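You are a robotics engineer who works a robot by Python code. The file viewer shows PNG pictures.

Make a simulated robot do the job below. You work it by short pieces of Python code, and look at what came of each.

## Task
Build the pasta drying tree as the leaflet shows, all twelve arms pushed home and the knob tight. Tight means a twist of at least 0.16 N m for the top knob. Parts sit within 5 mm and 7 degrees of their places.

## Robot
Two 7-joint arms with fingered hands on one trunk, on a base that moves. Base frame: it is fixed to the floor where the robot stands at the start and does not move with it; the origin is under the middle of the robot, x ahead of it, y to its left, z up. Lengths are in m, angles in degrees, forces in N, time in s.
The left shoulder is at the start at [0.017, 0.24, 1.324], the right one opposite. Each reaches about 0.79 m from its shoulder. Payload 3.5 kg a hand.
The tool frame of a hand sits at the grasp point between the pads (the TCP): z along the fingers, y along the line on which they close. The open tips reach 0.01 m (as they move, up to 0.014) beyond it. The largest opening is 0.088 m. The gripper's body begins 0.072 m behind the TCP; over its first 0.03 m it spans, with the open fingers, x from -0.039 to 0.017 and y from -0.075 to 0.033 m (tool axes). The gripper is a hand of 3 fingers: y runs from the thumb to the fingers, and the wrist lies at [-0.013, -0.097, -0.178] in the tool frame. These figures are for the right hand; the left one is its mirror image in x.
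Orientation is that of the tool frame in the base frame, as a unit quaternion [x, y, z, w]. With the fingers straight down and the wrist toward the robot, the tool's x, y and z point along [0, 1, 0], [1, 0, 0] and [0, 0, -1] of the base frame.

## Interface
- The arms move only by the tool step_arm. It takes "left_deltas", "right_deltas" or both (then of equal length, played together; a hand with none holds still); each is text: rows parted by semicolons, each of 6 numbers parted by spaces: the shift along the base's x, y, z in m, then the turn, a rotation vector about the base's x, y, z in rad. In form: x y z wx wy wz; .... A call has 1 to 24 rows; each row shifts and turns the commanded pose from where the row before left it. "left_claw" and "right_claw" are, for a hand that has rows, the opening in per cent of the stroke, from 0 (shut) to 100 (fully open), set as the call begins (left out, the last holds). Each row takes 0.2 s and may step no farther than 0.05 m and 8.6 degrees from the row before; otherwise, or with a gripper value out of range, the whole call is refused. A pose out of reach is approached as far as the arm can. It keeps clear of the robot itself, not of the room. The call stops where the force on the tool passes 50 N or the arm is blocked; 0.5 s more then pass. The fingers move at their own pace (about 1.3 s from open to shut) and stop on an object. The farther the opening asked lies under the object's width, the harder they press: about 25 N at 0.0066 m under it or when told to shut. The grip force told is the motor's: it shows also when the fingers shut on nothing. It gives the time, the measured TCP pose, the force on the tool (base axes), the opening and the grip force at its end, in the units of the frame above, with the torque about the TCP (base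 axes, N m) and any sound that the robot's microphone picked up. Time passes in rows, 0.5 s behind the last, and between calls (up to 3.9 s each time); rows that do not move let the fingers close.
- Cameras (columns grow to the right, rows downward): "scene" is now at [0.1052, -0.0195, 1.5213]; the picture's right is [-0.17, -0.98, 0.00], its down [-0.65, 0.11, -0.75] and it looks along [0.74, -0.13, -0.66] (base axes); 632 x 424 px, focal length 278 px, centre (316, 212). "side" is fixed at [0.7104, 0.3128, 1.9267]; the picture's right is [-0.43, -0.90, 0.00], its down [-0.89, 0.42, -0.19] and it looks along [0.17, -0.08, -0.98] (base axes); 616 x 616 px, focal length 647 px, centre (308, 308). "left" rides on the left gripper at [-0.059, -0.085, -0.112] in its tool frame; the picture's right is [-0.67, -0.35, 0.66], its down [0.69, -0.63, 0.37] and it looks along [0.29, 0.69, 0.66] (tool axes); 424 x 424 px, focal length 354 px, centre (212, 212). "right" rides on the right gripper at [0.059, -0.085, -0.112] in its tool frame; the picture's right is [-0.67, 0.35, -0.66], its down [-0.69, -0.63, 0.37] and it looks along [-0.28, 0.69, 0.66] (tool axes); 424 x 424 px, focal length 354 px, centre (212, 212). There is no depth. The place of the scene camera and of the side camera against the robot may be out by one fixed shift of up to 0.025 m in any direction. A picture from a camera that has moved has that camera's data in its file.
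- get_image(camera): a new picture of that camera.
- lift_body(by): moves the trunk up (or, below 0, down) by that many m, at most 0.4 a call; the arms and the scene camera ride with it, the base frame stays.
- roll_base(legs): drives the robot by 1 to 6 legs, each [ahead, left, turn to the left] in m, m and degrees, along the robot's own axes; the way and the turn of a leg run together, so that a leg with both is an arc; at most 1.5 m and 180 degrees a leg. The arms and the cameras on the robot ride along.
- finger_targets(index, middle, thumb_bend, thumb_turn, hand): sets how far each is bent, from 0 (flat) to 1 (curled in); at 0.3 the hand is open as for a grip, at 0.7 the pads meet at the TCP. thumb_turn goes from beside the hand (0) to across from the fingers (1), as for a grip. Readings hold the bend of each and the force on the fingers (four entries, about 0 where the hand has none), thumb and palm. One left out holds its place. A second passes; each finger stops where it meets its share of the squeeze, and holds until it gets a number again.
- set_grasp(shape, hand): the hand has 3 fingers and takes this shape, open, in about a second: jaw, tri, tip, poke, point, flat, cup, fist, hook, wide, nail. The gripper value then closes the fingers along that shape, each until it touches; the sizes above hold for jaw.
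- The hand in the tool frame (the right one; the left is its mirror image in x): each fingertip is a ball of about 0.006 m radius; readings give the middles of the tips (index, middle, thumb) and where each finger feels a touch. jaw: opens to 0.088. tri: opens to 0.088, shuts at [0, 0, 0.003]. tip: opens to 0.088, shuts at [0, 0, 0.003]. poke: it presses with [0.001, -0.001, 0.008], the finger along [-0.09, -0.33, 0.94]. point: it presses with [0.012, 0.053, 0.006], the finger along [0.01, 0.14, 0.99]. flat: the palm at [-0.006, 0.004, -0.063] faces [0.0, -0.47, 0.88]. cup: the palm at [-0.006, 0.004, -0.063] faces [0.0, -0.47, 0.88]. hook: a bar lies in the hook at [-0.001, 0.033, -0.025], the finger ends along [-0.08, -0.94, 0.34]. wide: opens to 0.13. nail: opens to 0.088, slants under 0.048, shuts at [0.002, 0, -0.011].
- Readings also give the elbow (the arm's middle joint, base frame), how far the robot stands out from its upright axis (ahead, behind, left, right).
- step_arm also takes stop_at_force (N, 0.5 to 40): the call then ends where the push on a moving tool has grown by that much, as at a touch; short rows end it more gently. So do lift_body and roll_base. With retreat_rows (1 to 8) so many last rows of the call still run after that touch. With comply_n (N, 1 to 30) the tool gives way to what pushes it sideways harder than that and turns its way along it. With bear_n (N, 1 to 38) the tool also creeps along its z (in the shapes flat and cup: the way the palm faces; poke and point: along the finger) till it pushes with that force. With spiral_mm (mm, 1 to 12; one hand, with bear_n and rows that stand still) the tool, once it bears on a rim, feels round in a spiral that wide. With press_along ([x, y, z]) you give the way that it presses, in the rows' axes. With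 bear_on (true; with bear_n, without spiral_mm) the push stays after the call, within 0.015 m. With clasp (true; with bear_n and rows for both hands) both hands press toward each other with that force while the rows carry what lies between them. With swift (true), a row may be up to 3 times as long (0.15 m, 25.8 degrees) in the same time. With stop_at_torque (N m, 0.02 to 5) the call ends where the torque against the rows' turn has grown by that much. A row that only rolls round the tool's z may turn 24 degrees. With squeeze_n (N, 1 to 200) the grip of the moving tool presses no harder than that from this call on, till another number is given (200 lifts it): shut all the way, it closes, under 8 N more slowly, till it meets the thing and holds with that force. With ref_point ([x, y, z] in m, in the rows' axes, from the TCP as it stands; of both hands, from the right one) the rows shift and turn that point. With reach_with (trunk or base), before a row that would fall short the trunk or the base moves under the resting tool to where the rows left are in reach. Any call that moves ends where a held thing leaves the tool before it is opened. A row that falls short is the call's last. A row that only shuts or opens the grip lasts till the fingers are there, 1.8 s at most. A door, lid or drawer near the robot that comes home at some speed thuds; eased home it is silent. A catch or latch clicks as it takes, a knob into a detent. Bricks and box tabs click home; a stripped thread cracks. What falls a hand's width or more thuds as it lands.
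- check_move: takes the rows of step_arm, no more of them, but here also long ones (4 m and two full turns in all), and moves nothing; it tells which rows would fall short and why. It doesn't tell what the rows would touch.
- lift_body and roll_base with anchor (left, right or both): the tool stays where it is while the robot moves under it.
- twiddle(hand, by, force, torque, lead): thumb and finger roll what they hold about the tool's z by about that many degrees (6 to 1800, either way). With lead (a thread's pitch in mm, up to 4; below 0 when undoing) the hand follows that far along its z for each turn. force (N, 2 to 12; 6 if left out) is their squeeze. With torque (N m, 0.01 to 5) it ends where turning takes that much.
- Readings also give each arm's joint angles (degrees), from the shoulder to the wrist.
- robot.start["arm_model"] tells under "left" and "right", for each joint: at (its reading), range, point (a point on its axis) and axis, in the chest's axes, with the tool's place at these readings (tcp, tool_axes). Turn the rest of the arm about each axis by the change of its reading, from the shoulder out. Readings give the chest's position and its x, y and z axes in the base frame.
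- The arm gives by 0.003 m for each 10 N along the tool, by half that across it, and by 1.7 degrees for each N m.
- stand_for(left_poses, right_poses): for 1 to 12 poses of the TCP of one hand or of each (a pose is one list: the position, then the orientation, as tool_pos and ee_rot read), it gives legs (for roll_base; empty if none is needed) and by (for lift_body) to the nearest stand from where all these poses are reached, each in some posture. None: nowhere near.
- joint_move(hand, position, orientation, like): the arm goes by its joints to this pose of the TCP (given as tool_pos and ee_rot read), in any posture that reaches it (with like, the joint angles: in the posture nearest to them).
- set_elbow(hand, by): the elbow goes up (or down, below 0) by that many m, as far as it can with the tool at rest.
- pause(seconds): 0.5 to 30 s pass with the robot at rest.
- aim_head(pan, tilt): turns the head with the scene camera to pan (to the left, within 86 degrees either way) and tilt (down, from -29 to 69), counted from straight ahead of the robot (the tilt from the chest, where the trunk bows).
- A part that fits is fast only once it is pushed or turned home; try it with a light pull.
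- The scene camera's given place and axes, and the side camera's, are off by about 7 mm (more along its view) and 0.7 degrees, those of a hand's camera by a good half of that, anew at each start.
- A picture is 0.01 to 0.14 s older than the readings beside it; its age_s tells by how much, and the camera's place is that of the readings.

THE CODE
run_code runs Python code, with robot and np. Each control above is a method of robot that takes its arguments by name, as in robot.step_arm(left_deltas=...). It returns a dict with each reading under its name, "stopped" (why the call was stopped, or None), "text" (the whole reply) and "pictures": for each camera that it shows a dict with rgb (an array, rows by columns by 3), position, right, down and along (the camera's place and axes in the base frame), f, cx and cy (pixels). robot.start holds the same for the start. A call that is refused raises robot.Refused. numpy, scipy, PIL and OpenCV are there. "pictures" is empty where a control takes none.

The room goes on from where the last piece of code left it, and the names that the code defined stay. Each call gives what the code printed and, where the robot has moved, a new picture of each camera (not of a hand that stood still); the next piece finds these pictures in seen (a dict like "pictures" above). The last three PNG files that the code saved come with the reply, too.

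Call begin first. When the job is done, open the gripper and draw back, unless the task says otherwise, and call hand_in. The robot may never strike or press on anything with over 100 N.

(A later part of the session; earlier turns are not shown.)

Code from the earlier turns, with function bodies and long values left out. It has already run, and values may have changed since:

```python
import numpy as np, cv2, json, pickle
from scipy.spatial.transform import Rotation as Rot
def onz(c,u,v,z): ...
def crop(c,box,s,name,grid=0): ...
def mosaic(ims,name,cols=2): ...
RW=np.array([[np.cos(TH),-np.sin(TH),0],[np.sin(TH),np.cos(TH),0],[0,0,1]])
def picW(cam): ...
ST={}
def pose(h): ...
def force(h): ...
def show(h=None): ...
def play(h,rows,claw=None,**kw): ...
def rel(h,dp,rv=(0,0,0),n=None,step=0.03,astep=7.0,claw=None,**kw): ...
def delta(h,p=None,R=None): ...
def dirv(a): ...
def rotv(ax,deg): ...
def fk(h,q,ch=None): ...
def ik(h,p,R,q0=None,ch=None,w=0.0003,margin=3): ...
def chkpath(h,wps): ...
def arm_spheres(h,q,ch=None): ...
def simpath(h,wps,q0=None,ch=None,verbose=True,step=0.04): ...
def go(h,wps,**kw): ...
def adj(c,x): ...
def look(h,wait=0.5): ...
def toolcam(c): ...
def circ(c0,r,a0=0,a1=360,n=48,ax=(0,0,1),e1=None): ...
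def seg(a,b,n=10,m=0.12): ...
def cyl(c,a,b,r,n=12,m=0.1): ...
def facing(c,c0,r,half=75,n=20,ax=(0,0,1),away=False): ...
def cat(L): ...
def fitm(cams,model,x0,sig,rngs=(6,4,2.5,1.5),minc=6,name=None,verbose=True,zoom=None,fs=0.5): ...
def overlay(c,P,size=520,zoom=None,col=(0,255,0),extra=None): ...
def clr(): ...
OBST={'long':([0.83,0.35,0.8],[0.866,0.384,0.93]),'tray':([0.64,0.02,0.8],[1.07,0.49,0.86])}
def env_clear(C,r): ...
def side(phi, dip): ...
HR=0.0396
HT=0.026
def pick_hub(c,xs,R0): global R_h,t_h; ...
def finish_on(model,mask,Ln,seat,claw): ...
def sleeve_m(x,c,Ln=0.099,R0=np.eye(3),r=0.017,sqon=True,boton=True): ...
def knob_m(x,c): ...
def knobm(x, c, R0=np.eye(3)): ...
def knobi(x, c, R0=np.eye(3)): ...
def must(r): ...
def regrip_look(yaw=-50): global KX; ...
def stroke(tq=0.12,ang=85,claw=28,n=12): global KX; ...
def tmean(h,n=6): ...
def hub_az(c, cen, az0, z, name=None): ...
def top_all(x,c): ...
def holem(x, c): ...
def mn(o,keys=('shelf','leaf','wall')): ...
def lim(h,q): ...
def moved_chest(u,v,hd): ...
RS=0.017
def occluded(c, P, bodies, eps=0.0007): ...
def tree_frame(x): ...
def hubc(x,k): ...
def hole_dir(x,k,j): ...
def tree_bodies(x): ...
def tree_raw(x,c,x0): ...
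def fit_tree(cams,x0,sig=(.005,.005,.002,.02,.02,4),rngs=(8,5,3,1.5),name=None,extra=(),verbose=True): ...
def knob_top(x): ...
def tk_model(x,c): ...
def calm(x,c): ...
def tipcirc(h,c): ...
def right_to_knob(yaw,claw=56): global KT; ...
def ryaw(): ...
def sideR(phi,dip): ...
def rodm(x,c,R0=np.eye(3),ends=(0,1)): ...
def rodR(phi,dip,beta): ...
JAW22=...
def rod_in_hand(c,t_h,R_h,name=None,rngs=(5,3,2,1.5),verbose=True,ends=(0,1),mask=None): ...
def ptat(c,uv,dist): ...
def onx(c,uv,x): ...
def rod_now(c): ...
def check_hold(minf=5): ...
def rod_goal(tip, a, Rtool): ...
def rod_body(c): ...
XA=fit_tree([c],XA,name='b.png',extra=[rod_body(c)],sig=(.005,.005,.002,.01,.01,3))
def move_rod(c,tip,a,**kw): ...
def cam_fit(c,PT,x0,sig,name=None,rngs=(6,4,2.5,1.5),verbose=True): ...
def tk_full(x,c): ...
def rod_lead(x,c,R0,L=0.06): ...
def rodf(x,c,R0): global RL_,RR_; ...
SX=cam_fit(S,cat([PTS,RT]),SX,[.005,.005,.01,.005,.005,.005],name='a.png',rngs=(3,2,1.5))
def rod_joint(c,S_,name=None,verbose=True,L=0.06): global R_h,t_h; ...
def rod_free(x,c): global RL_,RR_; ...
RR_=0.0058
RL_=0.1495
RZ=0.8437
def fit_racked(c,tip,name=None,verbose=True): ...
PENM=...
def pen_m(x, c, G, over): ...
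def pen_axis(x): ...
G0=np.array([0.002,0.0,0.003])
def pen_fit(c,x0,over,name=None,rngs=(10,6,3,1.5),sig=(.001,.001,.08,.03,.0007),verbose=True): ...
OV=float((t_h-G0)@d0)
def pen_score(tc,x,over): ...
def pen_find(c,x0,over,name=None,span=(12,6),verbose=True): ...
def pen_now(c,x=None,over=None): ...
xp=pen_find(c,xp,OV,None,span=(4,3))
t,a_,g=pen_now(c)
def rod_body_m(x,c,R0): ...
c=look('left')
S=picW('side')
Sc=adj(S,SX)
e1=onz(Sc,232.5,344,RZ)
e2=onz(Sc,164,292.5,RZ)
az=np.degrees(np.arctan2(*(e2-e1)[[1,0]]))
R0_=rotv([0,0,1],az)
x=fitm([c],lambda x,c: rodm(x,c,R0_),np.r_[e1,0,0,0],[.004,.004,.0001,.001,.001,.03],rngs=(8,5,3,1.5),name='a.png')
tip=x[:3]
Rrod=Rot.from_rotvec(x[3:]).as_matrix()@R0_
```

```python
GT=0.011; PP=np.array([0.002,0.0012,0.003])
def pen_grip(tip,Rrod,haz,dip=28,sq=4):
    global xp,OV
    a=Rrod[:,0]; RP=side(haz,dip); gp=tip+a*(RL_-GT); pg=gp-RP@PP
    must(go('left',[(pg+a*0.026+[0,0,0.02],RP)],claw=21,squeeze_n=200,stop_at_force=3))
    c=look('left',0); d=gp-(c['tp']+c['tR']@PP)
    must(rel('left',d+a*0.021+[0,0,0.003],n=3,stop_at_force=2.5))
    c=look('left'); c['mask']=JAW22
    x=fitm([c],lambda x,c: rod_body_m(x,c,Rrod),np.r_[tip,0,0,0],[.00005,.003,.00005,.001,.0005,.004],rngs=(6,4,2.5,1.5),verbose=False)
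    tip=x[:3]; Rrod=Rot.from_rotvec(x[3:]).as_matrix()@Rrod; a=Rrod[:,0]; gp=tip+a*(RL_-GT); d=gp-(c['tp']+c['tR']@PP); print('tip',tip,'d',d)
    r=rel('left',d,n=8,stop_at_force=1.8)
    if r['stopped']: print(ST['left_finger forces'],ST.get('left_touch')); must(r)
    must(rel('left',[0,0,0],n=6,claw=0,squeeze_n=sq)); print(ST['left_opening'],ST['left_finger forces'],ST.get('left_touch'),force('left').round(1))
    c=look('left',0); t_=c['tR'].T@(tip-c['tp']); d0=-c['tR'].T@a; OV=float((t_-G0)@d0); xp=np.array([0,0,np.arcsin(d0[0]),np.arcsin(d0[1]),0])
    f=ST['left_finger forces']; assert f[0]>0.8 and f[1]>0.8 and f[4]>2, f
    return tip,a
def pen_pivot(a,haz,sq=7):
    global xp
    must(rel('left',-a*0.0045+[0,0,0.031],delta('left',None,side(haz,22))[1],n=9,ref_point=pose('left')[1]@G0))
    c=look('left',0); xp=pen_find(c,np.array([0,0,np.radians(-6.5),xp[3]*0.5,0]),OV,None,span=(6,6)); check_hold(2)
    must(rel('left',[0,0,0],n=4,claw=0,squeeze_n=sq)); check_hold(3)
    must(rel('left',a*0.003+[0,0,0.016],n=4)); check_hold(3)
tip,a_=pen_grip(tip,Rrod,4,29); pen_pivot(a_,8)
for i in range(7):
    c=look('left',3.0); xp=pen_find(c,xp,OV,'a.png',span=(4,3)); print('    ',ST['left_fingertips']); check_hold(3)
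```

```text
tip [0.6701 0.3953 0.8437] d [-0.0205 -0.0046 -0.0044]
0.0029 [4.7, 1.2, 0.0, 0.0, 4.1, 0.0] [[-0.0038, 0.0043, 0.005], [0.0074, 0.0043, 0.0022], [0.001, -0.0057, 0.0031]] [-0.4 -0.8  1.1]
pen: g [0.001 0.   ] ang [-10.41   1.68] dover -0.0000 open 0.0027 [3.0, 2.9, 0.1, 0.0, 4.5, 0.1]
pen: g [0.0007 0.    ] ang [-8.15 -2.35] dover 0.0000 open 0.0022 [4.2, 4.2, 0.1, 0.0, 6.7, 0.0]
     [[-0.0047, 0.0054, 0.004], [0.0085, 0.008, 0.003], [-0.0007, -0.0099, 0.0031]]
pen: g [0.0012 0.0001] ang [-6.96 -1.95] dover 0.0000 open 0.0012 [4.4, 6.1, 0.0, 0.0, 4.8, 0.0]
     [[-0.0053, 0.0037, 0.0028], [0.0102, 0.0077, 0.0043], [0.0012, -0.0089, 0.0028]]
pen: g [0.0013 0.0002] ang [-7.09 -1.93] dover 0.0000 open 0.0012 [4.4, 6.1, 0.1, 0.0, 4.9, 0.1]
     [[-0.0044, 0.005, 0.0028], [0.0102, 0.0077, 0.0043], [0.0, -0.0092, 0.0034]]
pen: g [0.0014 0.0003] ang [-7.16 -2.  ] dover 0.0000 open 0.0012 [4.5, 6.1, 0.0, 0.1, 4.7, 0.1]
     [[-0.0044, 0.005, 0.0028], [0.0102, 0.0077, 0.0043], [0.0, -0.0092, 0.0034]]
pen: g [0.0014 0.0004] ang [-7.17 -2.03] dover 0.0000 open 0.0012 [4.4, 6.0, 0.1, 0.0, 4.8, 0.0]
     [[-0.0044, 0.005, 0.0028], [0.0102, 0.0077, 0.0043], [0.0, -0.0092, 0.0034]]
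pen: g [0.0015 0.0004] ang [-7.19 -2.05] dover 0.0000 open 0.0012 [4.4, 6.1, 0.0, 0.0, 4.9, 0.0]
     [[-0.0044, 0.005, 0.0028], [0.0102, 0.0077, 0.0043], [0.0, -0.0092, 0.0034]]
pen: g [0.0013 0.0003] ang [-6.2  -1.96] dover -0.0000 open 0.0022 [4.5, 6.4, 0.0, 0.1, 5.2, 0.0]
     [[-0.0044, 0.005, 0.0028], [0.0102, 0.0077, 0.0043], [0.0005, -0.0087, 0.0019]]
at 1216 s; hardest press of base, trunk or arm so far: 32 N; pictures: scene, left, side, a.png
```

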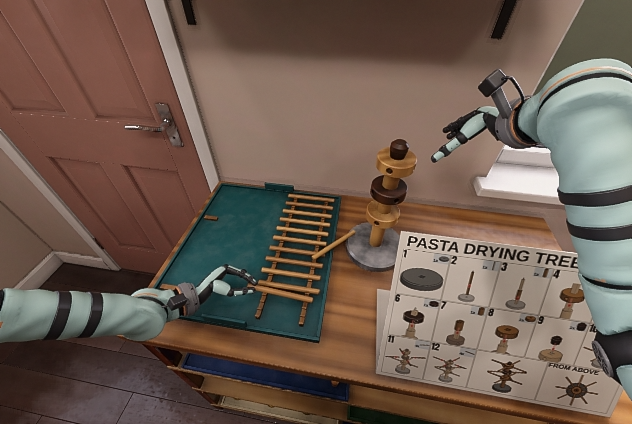

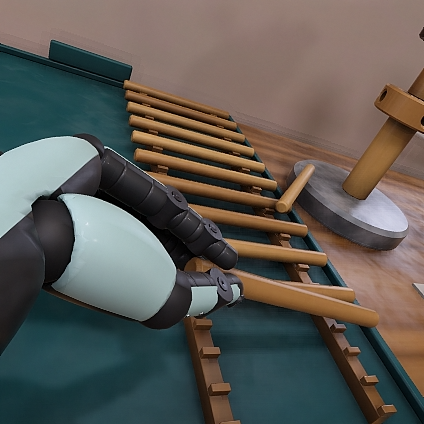

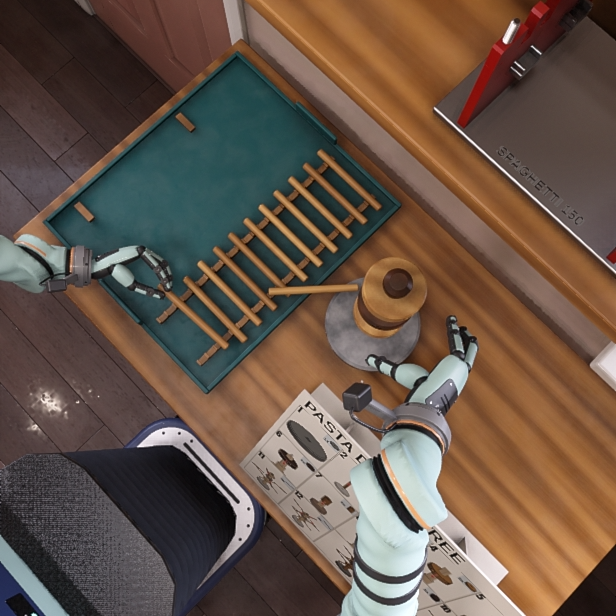

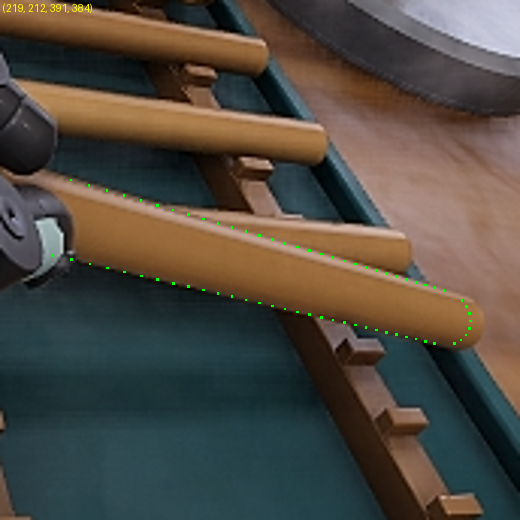

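```python
def pen_goal(tip,a,beta=0,x=None):
    # tool pose that puts the rod's tip at tip, its tail along a
    x=xp if x is None else x; d=pen_axis(x); g=G0+[x[0],x[1],0]
    ph=np.degrees(np.arctan2(a[1],a[0])); R0=rodR(ph,-np.degrees(x[2]),beta)
    v=np.cross(R0@d,-a); s=np.linalg.norm(v); Rg=Rot.from_rotvec(v/max(s,1e-9)*np.arcsin(s)).as_matrix()@R0
    return np.asarray(tip)-Rg@(g+d*(OV+x[4])),Rg
for J in (0,3):
    a=hole_dir(XA,0,J); H0=hubc(XA,0)+a*HR
    for beta in (0,-20,-40,-60):
        for dep in (0.015,-0.028):
            p,Rg=pen_goal(H0+a*dep,a,beta); 
            q,e,ea=ik('left',p,Rg,None); o=env_clear(*arm_spheres('left',q)); print(J,beta,dep,p.round(3),q.round(0),'%.3f %.1f'%(e,ea),o['leaf'],o['tray'],fk('left',q)[2][3].round(2))
```

```text
0 0 0.015 [0.608 0.391 0.962] [  5.  -1. -49.  95.  75.  82. -36.] 0.000 0.1 0.038 0.072 [0.79 0.78 0.96]
0 0 -0.028 [0.592 0.351 0.963] [ 15.  -2. -49.  86.  80.  85. -35.] 0.000 0.1 0.022 0.073 [0.79 0.73 0.97]
0 -20 0.015 [0.609 0.391 0.962] [ 14.   7. -56. 102.  93.  98. -33.] 0.000 0.1 0.039 0.071 [0.83 0.73 0.97]
0 -20 -0.028 [0.594 0.35  0.963] [ 25.   7. -57.  94.  99. 101. -29.] 0.000 0.1 0.027 0.072 [0.82 0.68 0.99]
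0 -40 0.015 [0.61  0.39  0.962] [ 33.  20. -69. 110. 115. 115. -14.] 0.000 0.1 0.046 0.058 [0.88 0.64 1.02]
0 -40 -0.028 [0.595 0.35  0.962] [ 41.  19. -71. 101. 124. 111.  -7.] 0.000 0.1 0.037 0.059 [0.87 0.6  1.04]
0 -60 0.015 [0.611 0.39  0.961] [ 45.  29. -77. 115. 138. 107.  17.] 0.000 0.1 0.058 0.047 [0.92 0.58 1.07]
0 -60 -0.028 [0.595 0.35  0.961] [ 49.  27. -75. 107. 145. 100.  19.] 0.000 0.1 0.05 0.048 [0.9  0.57 1.08]
3 0 0.015 [0.722 0.138 0.964] [  67.   22. -101.   11.   17.   58.  131.] 0.023 23.9 0.271 0.098 [0.85 0.52 1.14]
3 0 -0.028 [0.681 0.153 0.964] [  67.   19. -101.   11.   16.   59.  130.] 0.019 19.8 0.241 0.094 [0.84 0.52 1.14]
3 -20 0.015 [0.721 0.137 0.964] [  70.   23. -106.   11.    7.   56.  155.] 0.022 22.5 0.269 0.085 [0.85 0.51 1.15]
3 -20 -0.028 [0.681 0.152 0.964] [  71.   19. -116.   11.   18.   58.  153.] 0.018 18.3 0.238 0.083 [0.84 0.51 1.15]
3 -40 0.015 [0.721 0.136 0.963] [ 67.  21. -41.  11. 135. -61.  38.] 0.023 23.9 0.267 0.074 [0.85 0.51 1.17]
3 -40 -0.028 [0.681 0.151 0.963] [ 68.  19. -54.  11. 148. -61.  38.] 0.019 19.8 0.236 0.071 [0.83 0.51 1.16]
3 -60 0.015 [0.72  0.135 0.963] [ 70.  22. -62.  11. 146. -64.  59.] 0.027 27.9 0.265 0.065 [0.84 0.5  1.18]
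3 -60 -0.028 [0.68  0.15  0.962] [ 70.  19. -58.  11. 142. -66.  61.] 0.023 23.9 0.234 0.062 [0.83 0.5  1.17]
at 1216 s; hardest press of base, trunk or arm so far: 32 N; pictures: none, as the robot has not moved
```

```python
K,J=0,0; BETA=-35
a=hole_dir(XA,K,J); H0=hubc(XA,K)+a*HR; phi=np.degrees(np.arctan2(a[1],a[0])); Rh_=np.stack([a,np.cross([0,0,1],a),[0,0,1]],1)
p0=pose('left')[0]
wps=[(p0+[0,0,0.03],None),pen_goal([0.64,0.33,0.93],dirv(25),-15),pen_goal(H0+a*0.04+[0.02,0,0],dirv(55),-28),pen_goal(H0+a*0.015,a,BETA)]
simpath('left',wps+[pen_goal(H0-a*0.028,a,BETA)]); t=chkpath('left',wps+[pen_goal(H0-a*0.028,a,BETA)]); print(t)
if 'short' not in t:
    for w in wps:
        must(go('left',[w],step=0.015,astep=4,stop_at_force=4)); print(ST['left_opening'],ST['left_finger forces']); check_hold(2)
    clr(); c=look('left'); xp=pen_find(c,xp,OV,'a.png',span=(6,6)); t,a_,g=pen_now(c); print(Rh_.T@(t-H0),Rh_.T@a_)
    c['mask']=PENM; XB=fit_tree([c],XA,name='b.png',extra=[(t,t+a_*RL_,0.008)],sig=(.005,.005,.002,.01,.01,3))
```

```text
[0.808 0.42  0.923] [ 36.  74. -84. 103.  64.  32.  59.] err 0.000 0.0 {'counter': 0.085, 'wall': 0.391, 'shelf': 0.472, 'leaf': 0.274, 'tray': 0.051, 'post': 0.249} elbow [1.09 0.69 1.19]
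   [0.769 0.389 0.934] [ 34.  66. -81. 108. 103.  43.  38.] err 0.000 0.0 {'counter': 0.077, 'wall': 0.369, 'shelf': 0.455, 'leaf': 0.222, 'tray': 0.043, 'post': 0.216} elbow [1.07 0.68 1.15]
   [0.669 0.397 0.963] [ 35.  40. -77. 120. 121.  99.  -9.] err 0.000 0.0 {'counter': 0.09, 'wall': 0.382, 'shelf': 0.433, 'leaf': 0.104, 'tray': 0.056, 'post': 0.161} elbow [0.98 0.63 1.06]
   [0.61  0.39  0.962] [ 36.  20. -73. 108. 111. 120. -17.] err 0.000 0.0 {'counter': 0.095, 'wall': 0.402, 'shelf': 0.424, 'leaf': 0.044, 'tray': 0.061, 'post': 0.132} elbow [0.88 0.62 1.02]
   [0.594 0.35  0.962] [ 39.  17. -70. 100. 118. 113. -13.] err 0.000 0.0 {'counter': 0.095, 'wall': 0.361, 'shelf': 0.397, 'leaf': 0.034, 'tray': 0.062, 'post': 0.089} elbow [0.86 0.61 1.03]
every row is in reach
left fingertips at the last pose, as now bent (base frame): [[0.851, 0.295, 0.963], [0.845, 0.296, 0.949], [0.836, 0.297, 0.967]]
0.0023 [4.5, 6.4, 0.0, 0.0, 5.2, 0.0]
0.0024 [3.8, 6.4, 0.0, 0.0, 5.5, 0.0]
0.0024 [3.3, 6.4, 0.0, 0.0, 5.3, 0.0]
0.0024 [3.1, 6.3, 0.0, 0.0, 5.4, 0.0]
left {'counter': 0.096, 'wall': 0.402, 'shelf': 0.425, 'leaf': 0.044, 'tray': 0.062, 'post': 0.132} elbow [0.88 0.65 1.01]
right {'counter': 0.23, 'wall': 0.23, 'shelf': 0.135, 'leaf': 0.104, 'tray': 0.362, 'post': 0.061} elbow [0.26 0.55 1.11]
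pen: g [0.0015 0.0001] ang [-0.14 -1.17] dover 0.0000 open 0.0024 [3.0, 6.4, 0.0, 0.1, 5.4, 0.0]
[ 0.0162  0.0072 -0.0141] [ 0.9942 -0.0506  0.0893]
fit [ 0.5363  0.2066 -0.0032 -0.0063 -0.0073 69.6393] sd [0.0003 0.0008 0.0004 0.003  0.0061 0.3303] n 65 med|r| 0.22 inl 0.85
at 1229 s; hardest press of base, trunk or arm so far: 32 N; pictures: scene, left, side, a.png, b.png
```

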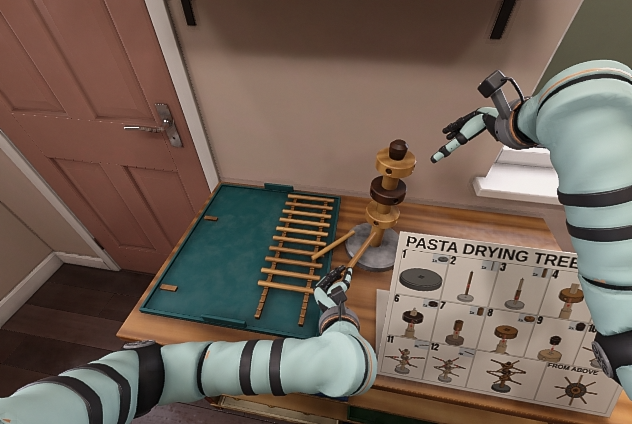

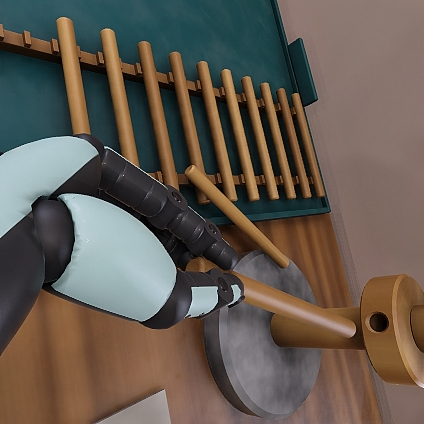

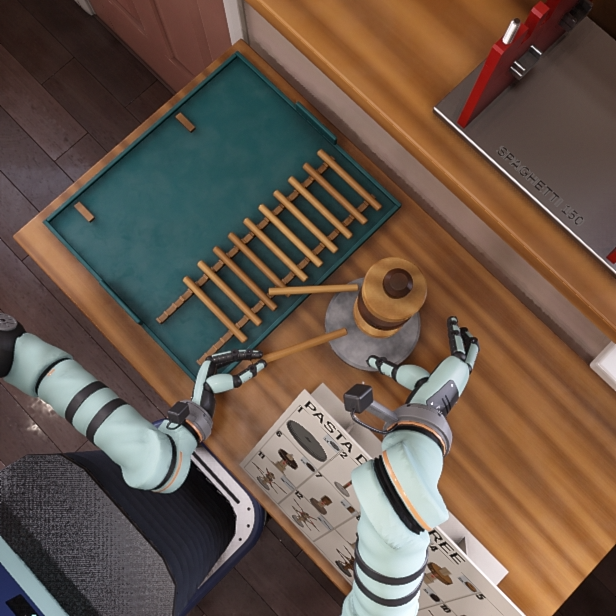

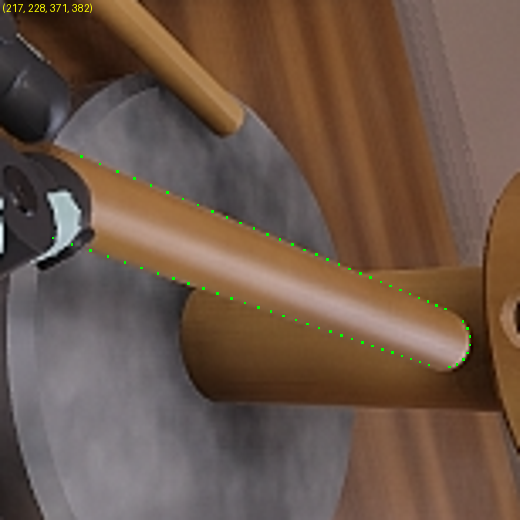

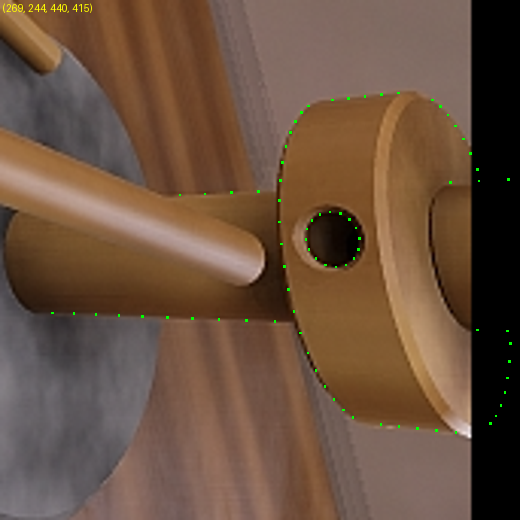

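```python
def in_tool(c,cam):
    d=dict(cam); d['position']=c['tR'].T@(cam['position']-c['tp'])
    for k in('right','down','along'): d[k]=c['tR'].T@cam[k]
    return d
def pen_m2(x,c,over):
    if not c.get('lead'): return pen_m(x,c,G0,over)
    d=pen_axis(x); g=G0+[x[0],x[1],0]; t=g+d*(over+x[4])
    L=[cyl(c,g+d*0.025,t-d*c['cut'],0.0051,14,0.02)]
    if c['cut']<0.01: L.append(facing(c,t-d*0.0005,0.004,35,5,d)); L.append(facing(c,t-d*0.0005,0.004,35,5,d,away=True))
    return cat(L)
def pen_joint(c,S_,name=None,cut=0.004):
    global xp
    tc=toolcam(c); tc['mask']=PENM; sc=in_tool(c,adj(S_,SX)); sc['lead']=True; sc['cut']=cut
    xp=fitm([tc,sc],lambda x,c: pen_m2(x,c,OV),xp,(.001,.0007,.03,.03,.002 if cut<0.01 else 0.0003),rngs=(3,2,1.5),name=name,verbose=False)
    t,a_,g=pen_now(c); print('pen',xp[:2],np.degrees(xp[2:4]).round(2),'dover %.4f'%xp[4],'| tip',Rh_.T@(t-H0),'axis',Rh_.T@a_,ST['left_finger forces'])
    return t,a_
XA=XB.copy(); a=hole_dir(XA,K,J); a[2]=0; H0=hubc(XA,K)+a*HR; print(H0)
S=picW('side'); t,a_=pen_joint(c,S,'a.png')
def move_pen(c,tip,a,gain=1.0,**kw):
    t,a0,g=pen_now(c); return rel('left',np.asarray(tip)-t,np.cross(a0,a)*gain,ref_point=t-c['tp'],**kw)
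must(move_pen(c,H0+a*0.008,a,n=6,stop_at_force=2)); check_hold(2)
c=look('left'); S=picW('side'); xp=pen_find(c,xp,OV+xp[4],None,span=(3,3))+[0,0,0,0,xp[4]]
c['mask']=PENM; t,a_,g=pen_now(c); XB=fit_tree([c],XA,extra=[(t,t+a_*RL_,0.008)],sig=(.002,.002,.001,.003,.003,1)); H0=hubc(XB,K)+hole_dir(XB,K,J)*HR
t,a_=pen_joint(c,S,'b.png')
mosaic([overlay(c,np.vstack([circ(t,0.0048,ax=a_,n=20)[0],circ(H0-a*0.0015,0.0062,ax=a,n=20)[0]]),zoom=80,extra=seg(t,t-a_*0.012,6,0)[0])],'c.png',1)
```

```text
[0.5505 0.2443 0.9578]
pen [0.0017 0.0005] [-0.4  -1.53] dover -0.0017 | tip [ 0.0186  0.0059 -0.0115] axis [ 0.9947 -0.0532  0.082 ] [3.0, 6.4, 0.0, 0.1, 5.4, 0.0]
pen: g [0.0014 0.0001] ang [ 0.13 -1.39] dover -0.0000 open 0.0024 [3.1, 6.3, 0.1, 0.0, 5.3, 0.1]
fit [ 0.5371  0.2083 -0.0026 -0.0047 -0.0011 69.891 ] sd [0.0003 0.0007 0.0003 0.0027 0.0049 0.467 ] n 69 med|r| 0.34 inl 0.80
pen [0.0015 0.0003] [ 0.07 -1.45] dover -0.0017 | tip [ 0.0066 -0.0004 -0.0018] axis [0.9999 0.0073 0.0088] [3.1, 6.3, 0.1, 0.0, 5.3, 0.1]
at 1231 s; hardest press of base, trunk or arm so far: 32 N; pictures: scene, left, side, a.png, b.png, c.png
```

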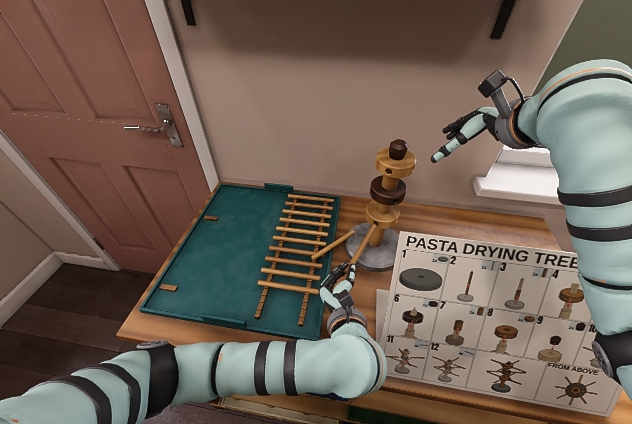

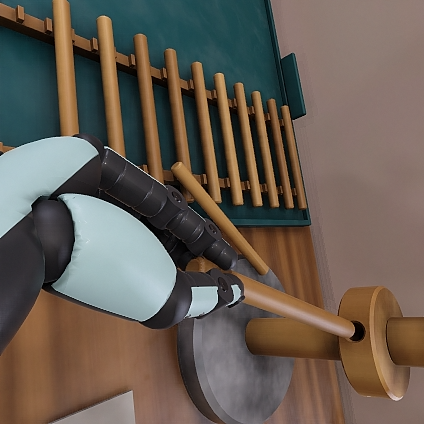

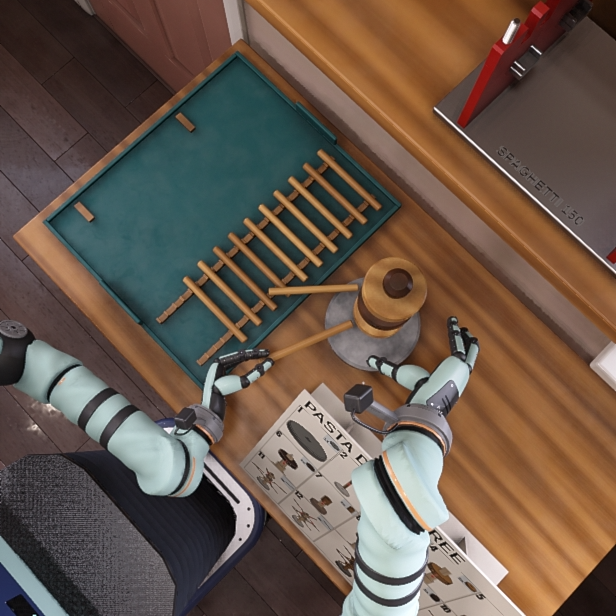

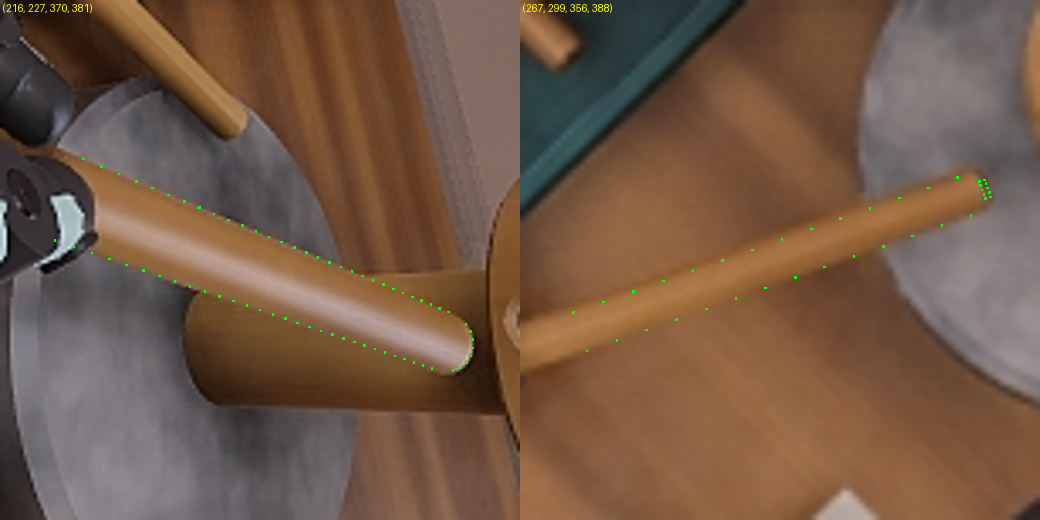

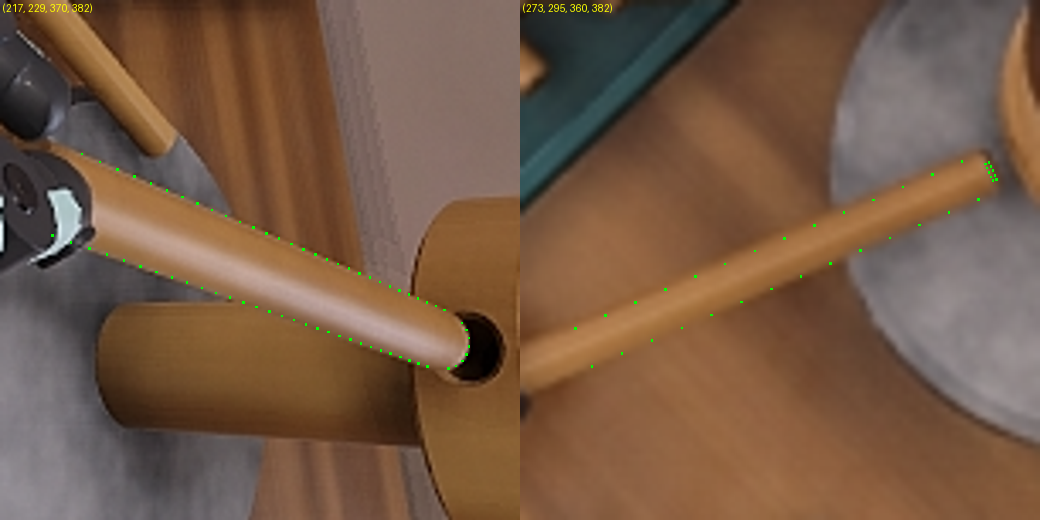

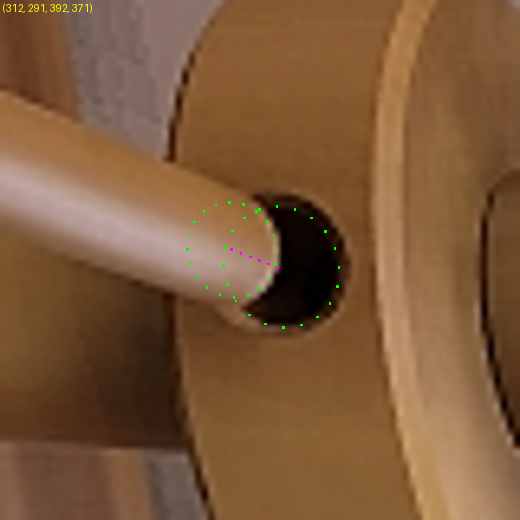

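```python
e=Rh_.T@(t-H0); must(rel('left',-Rh_@(e*[0,1,1]),n=1))
p0=pose('left')[0]
r=rel('left',-a*0.022,n=14,stop_at_force=2); print('went',(p0-pose('left')[0])@a,'F',Rh_.T@force('left'),ST['left_finger forces'])
c=look('left'); print(Rh_.T@RW.T@np.array(ST['left_mean force']))
crop(c,(290,270,410,390),6,'a.png')
```

```text
went 0.02258367128964221 F [-0.4134  0.2837  0.3   ] [3.0, 6.4, 0.0, 0.1, 5.5, 0.1]
[ 0.0985  0.0739 -0.25  ]
at 1235 s; hardest press of base, trunk or arm so far: 32 N; pictures: scene, left, side, a.png
```

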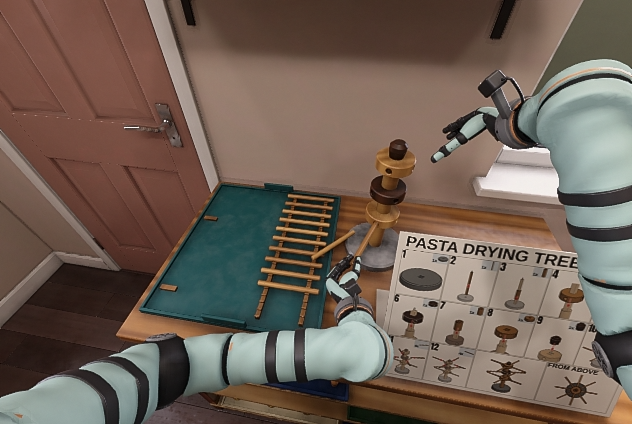

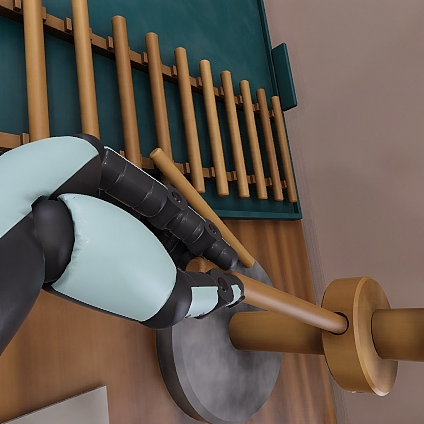

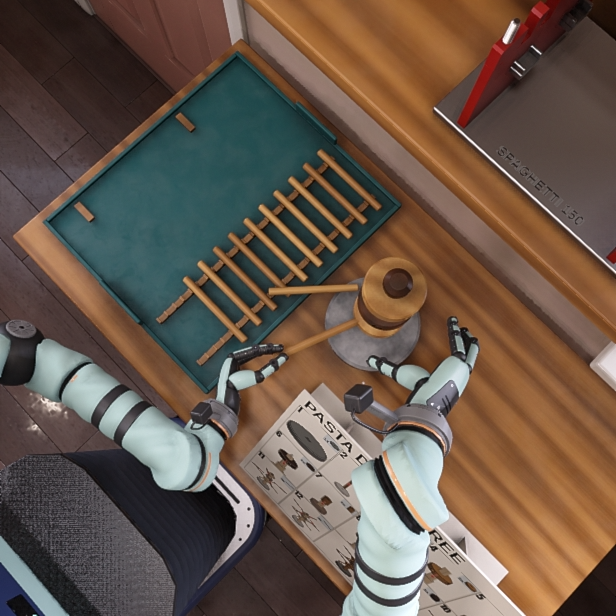

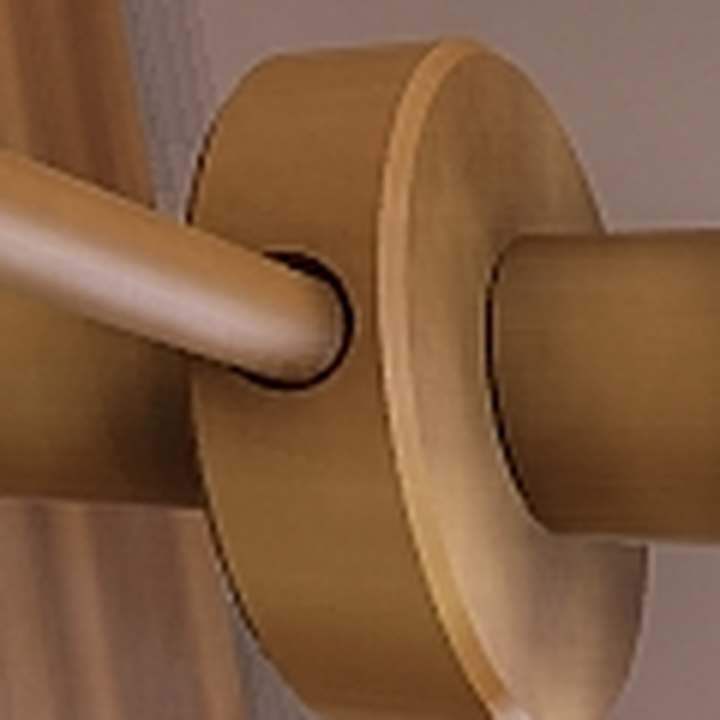

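```python
def mf(h): return RW.T@np.array(ST[h+'_mean force'])
D0=0.0066
for i in range(10):
    r=play('left',[np.r_[-a*0.002,0,0,0]]+[np.zeros(6)]*3)
    F=Rh_.T@mf('left'); print('depth %.4f'%((p0-pose('left')[0])@a-D0),'F',F.round(1),ST['left_finger forces'],[k for k in r if 'note' in k.lower()], r['text'].split('clock')[0][:100])
    if F[0]>4.2 or r['stopped']: break
c=look('left'); c['mask']=PENM; t,a_,g=pen_now(c); XB2=fit_tree([c],XB,extra=[(t,t+a_*RL_,0.008)],sig=(.004,.004,.001,.03,.03,1)); print(hubc(XB2,0)-hubc(XB,0))
```

```text
depth 0.0183 F [-0.4 -0.1 -0.3] [2.9, 6.2, 0.1, 0.0, 5.4, 0.0] [] 
depth 0.0202 F [ 0.1 -0.  -0.2] [3.0, 6.3, 0.0, 0.0, 5.5, 0.1] [] 
depth 0.0223 F [-0.1 -0.1  0. ] [3.0, 6.3, 0.0, 0.0, 5.4, 0.0] [] 
depth 0.0244 F [ 0.1 -0.1 -0. ] [2.9, 6.4, 0.1, 0.1, 5.4, 0.1] [] 
depth 0.0265 F [0.7 0.  0.3] [3.1, 6.2, 0.0, 0.0, 5.5, 0.0] [] 
depth 0.0280 F [ 1.  -0.1  0.2] [3.1, 6.3, 0.0, 0.0, 5.6, 0.1] [] 
depth 0.0293 F [1.5 0.1 0.7] [3.2, 6.1, 0.0, 0.0, 6.0, 0.0] [] 
depth 0.0303 F [ 2.7 -0.2  1.2] [3.6, 6.3, 0.1, 0.0, 8.0, 0.0] [] 
depth 0.0321 F [ 5.3 -0.1  1.8] [3.9, 6.6, 0.0, 0.0, 8.5, 0.1] [] 
fit [ 0.5336  0.2006 -0.0018 -0.0163  0.001  69.891 ] sd [0.0002 0.0006 0.0004 0.0029 0.0076 1.    ] n 62 med|r| 0.31 inl 0.84
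[-0.0026 -0.0079  0.0009]
at 1243 s; hardest press of base, trunk or arm so far: 32 N; pictures: scene, left, side
```

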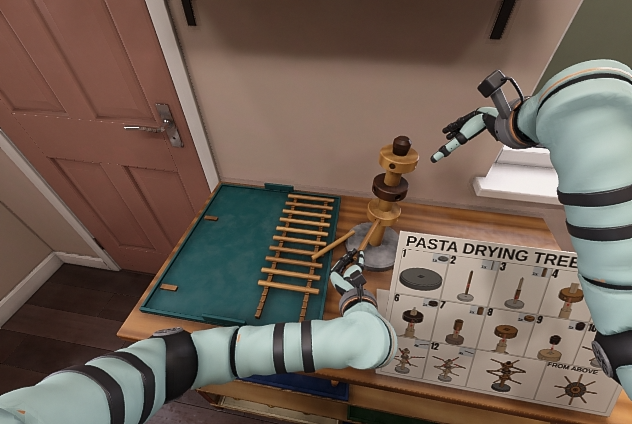

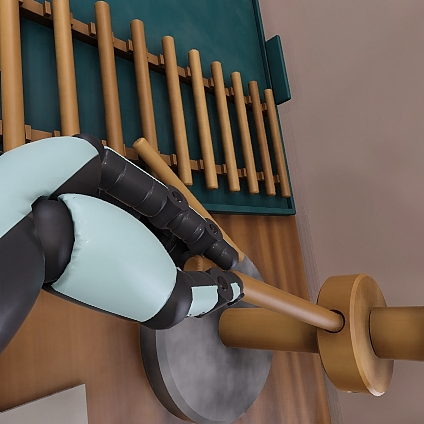

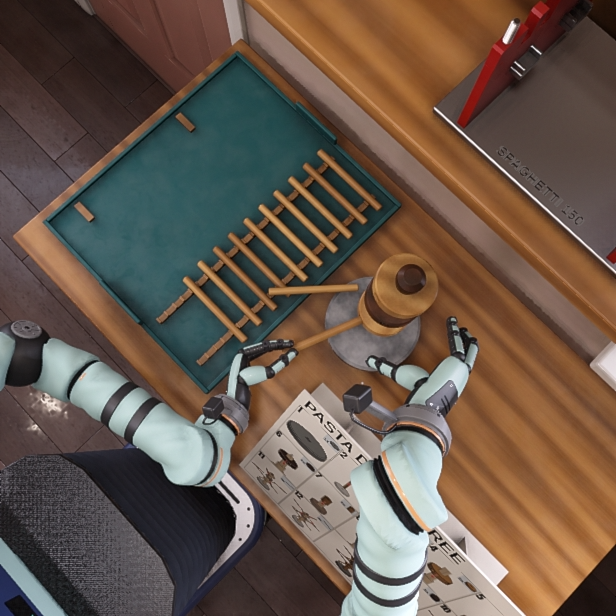

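```python
import inspect
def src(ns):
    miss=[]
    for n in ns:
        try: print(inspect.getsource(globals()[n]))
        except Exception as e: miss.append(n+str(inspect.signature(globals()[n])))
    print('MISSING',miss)
src(['show','pose','force','torque','mf','play','rel','goto','delta','go','mkrows','pathrows','look','side','sideR','pen_pivot','pen_goal','move_pen','pen_now','pen_axis','pen_m','pen_fit','pen_find','pen_joint','pen_m2','in_tool','fitm','picW','camW','adj','cal','toolcam','fit_racked','rodm','rod_body_m','clr','simpath','chkpath','chkto','env_clear','arm_spheres','hand_spheres','drive','crop','mosaic','overlay','aim','ik','chest_at','check_hold','tmean','rodR','cam_fit'])
print(ST['text'])
print(G0,PP,GT,OV,xp,SX,XB,H0,a,RL_,RR_,RZ,HT,HR,RS)
```

```text
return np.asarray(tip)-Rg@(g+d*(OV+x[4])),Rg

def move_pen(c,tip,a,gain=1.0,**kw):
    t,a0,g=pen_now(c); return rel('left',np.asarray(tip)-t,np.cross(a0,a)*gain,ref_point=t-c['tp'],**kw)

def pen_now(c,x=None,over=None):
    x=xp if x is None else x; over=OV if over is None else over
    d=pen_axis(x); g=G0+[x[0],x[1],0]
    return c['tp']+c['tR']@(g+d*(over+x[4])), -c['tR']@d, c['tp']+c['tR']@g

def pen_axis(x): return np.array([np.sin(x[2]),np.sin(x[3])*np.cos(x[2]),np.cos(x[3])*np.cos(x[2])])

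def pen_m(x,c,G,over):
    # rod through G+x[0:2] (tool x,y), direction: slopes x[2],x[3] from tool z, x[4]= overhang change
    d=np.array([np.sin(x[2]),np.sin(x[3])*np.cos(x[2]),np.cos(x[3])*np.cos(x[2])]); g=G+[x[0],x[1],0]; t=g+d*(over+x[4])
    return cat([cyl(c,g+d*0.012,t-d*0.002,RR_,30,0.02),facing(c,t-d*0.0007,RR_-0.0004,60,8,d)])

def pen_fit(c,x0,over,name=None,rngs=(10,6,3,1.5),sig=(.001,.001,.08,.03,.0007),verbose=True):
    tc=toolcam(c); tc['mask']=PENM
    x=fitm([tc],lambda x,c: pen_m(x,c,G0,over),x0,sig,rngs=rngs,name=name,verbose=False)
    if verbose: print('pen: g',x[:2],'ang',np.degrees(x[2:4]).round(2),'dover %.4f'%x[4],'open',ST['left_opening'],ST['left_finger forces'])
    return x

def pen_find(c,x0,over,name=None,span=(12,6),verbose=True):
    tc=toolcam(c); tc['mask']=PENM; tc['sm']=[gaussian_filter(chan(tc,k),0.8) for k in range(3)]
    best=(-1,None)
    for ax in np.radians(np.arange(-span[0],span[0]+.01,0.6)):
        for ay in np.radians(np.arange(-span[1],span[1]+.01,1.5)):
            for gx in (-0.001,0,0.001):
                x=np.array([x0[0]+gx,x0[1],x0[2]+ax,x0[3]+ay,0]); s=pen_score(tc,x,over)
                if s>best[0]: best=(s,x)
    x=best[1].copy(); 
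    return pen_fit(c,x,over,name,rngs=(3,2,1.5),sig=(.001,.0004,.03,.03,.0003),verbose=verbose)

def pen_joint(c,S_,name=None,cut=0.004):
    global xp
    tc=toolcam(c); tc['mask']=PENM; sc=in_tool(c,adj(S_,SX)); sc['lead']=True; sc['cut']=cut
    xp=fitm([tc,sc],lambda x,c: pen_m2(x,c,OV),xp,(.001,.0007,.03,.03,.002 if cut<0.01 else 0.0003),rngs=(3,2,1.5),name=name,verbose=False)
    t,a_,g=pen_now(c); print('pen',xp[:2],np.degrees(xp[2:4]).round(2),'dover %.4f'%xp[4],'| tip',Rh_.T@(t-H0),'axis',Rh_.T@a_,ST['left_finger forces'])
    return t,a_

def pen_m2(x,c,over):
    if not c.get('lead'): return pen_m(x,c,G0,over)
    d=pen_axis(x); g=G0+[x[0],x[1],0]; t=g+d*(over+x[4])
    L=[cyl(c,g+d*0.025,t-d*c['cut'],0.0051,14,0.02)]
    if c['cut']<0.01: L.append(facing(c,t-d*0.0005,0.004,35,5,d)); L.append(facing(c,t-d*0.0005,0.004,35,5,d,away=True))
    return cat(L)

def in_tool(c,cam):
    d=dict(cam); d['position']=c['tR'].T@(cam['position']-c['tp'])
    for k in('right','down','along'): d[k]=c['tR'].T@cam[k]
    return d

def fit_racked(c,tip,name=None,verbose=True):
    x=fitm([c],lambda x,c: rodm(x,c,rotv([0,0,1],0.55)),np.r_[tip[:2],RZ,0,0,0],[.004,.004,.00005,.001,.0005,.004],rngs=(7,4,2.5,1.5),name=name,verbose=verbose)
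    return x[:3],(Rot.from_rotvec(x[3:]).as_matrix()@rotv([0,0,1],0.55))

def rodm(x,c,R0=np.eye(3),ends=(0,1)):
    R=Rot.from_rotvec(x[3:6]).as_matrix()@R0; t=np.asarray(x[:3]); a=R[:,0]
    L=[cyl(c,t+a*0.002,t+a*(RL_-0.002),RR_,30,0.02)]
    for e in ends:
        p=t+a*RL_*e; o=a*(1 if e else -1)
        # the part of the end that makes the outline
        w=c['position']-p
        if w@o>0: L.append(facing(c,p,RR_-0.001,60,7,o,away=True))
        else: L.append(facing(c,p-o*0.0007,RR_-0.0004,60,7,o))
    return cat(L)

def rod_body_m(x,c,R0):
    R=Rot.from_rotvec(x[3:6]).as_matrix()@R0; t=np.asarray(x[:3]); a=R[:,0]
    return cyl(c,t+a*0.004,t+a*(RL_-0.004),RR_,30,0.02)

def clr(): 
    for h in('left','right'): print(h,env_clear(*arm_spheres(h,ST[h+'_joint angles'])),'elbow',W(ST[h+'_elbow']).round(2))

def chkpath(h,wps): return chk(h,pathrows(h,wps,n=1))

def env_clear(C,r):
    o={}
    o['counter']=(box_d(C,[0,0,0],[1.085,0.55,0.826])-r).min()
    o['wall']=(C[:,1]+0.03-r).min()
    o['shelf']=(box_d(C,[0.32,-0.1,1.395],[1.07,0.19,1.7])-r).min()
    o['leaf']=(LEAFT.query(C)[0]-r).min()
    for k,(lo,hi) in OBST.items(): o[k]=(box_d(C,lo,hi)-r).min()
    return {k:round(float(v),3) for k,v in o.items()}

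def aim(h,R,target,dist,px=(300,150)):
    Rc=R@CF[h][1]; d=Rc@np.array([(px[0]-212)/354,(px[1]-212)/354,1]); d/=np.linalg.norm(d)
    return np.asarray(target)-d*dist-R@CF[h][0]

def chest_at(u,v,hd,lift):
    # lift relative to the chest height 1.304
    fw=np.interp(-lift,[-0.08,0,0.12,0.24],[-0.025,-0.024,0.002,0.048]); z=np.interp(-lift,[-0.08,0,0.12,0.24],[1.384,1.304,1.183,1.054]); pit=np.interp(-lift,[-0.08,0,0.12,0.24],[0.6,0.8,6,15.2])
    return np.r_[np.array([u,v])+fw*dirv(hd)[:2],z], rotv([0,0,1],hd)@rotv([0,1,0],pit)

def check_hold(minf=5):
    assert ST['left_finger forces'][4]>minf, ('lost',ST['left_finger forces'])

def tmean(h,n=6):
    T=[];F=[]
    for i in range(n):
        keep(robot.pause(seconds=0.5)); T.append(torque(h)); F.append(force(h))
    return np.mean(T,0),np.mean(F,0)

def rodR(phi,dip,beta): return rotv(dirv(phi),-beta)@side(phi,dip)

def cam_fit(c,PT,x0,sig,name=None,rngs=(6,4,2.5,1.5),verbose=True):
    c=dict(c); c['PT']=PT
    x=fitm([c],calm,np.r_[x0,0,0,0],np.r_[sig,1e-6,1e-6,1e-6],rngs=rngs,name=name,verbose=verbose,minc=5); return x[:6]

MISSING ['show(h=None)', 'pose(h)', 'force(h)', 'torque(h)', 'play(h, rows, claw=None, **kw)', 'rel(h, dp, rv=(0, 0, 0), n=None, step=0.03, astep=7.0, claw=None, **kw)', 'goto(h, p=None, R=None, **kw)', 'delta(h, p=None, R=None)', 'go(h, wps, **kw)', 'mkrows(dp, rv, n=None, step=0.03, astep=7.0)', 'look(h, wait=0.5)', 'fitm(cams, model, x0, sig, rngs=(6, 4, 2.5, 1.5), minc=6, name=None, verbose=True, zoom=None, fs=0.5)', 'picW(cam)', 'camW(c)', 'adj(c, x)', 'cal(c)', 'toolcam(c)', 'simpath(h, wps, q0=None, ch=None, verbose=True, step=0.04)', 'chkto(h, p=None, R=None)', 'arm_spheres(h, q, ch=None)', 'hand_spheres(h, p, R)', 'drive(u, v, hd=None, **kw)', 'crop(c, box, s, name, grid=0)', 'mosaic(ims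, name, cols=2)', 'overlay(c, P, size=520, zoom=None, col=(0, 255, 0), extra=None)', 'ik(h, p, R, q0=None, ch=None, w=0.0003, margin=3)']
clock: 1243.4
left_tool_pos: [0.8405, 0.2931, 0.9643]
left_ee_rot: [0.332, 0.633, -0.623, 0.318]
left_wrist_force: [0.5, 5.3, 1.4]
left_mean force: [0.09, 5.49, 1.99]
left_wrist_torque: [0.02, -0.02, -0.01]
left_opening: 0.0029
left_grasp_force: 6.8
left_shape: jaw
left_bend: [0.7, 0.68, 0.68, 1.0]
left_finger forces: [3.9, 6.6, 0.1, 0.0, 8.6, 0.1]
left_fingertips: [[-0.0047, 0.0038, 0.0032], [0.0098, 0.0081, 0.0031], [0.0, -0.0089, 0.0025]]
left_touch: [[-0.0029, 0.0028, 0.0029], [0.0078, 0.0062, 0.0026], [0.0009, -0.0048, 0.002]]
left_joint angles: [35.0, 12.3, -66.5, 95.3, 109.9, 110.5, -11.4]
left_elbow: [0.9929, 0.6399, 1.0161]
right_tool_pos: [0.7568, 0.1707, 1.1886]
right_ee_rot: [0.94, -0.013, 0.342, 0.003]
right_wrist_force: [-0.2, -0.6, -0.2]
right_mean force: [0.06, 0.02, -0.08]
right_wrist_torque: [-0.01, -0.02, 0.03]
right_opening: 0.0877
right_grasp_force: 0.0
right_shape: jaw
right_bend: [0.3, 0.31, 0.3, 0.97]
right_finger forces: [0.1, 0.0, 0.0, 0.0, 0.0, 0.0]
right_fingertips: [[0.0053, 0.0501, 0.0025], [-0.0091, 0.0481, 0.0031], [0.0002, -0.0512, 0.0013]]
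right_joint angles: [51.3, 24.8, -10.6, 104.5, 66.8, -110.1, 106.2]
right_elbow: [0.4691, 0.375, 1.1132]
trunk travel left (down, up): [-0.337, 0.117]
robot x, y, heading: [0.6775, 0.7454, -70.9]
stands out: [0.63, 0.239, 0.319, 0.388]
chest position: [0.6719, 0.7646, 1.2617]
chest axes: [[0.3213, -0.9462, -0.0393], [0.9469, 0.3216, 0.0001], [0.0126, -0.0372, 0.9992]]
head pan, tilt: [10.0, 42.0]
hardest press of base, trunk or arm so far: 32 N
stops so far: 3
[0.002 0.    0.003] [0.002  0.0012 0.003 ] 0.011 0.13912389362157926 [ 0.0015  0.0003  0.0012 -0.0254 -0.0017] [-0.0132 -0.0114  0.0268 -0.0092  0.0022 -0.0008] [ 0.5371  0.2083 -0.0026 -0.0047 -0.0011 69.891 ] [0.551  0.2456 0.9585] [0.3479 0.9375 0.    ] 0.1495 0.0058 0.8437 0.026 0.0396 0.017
at 1243 s; hardest press of base, trunk or arm so far: 32 N; pictures: none, as the robot has not moved
```

```python
src(['mf','pathrows','side','sideR','pen_pivot','pen_goal'])
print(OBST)
show()
from PIL import Image
S=picW('side'); Sc=picW('scene'); Lc=picW('left')
Image.fromarray(S['rgb']).resize((1232,1232),Image.LANCZOS).save('a.png')
Image.fromarray(Sc['rgb']).resize((1264,848),Image.LANCZOS).save('b.png')
Image.fromarray(Lc['rgb']).resize((848,848),Image.LANCZOS).save('c.png')
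```

```text
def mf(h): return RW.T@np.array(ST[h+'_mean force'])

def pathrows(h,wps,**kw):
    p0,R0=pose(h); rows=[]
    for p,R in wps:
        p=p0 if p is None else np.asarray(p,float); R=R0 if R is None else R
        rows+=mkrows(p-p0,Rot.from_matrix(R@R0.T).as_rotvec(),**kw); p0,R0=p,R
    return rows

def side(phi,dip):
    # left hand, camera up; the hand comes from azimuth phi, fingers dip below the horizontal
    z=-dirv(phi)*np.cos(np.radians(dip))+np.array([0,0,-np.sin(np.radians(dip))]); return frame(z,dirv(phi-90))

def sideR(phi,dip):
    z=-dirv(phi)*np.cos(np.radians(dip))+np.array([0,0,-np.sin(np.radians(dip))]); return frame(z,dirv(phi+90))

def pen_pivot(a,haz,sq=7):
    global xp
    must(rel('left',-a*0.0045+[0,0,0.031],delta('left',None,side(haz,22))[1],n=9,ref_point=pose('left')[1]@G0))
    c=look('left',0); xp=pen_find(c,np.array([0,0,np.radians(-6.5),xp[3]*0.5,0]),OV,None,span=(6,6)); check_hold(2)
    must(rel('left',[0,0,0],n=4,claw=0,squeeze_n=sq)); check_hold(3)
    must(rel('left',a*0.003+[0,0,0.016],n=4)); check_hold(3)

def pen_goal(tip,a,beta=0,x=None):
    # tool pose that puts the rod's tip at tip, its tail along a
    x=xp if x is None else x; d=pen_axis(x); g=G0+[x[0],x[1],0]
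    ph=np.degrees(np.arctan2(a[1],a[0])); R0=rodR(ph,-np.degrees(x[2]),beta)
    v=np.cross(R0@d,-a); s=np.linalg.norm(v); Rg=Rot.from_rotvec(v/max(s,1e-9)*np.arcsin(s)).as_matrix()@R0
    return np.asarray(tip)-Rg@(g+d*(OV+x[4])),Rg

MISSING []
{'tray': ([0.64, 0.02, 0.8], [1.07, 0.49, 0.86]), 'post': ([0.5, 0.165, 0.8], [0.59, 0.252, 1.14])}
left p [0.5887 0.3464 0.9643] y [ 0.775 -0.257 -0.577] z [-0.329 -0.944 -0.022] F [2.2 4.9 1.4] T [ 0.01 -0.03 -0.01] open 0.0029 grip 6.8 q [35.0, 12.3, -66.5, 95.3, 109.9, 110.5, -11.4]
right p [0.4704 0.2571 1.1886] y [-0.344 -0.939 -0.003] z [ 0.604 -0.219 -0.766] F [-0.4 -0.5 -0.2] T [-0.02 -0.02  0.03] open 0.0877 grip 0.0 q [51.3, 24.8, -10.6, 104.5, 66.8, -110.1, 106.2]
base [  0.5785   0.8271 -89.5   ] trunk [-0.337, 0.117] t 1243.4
at 1243 s; hardest press of base, trunk or arm so far: 32 N; pictures: a.png, b.png, c.png
```

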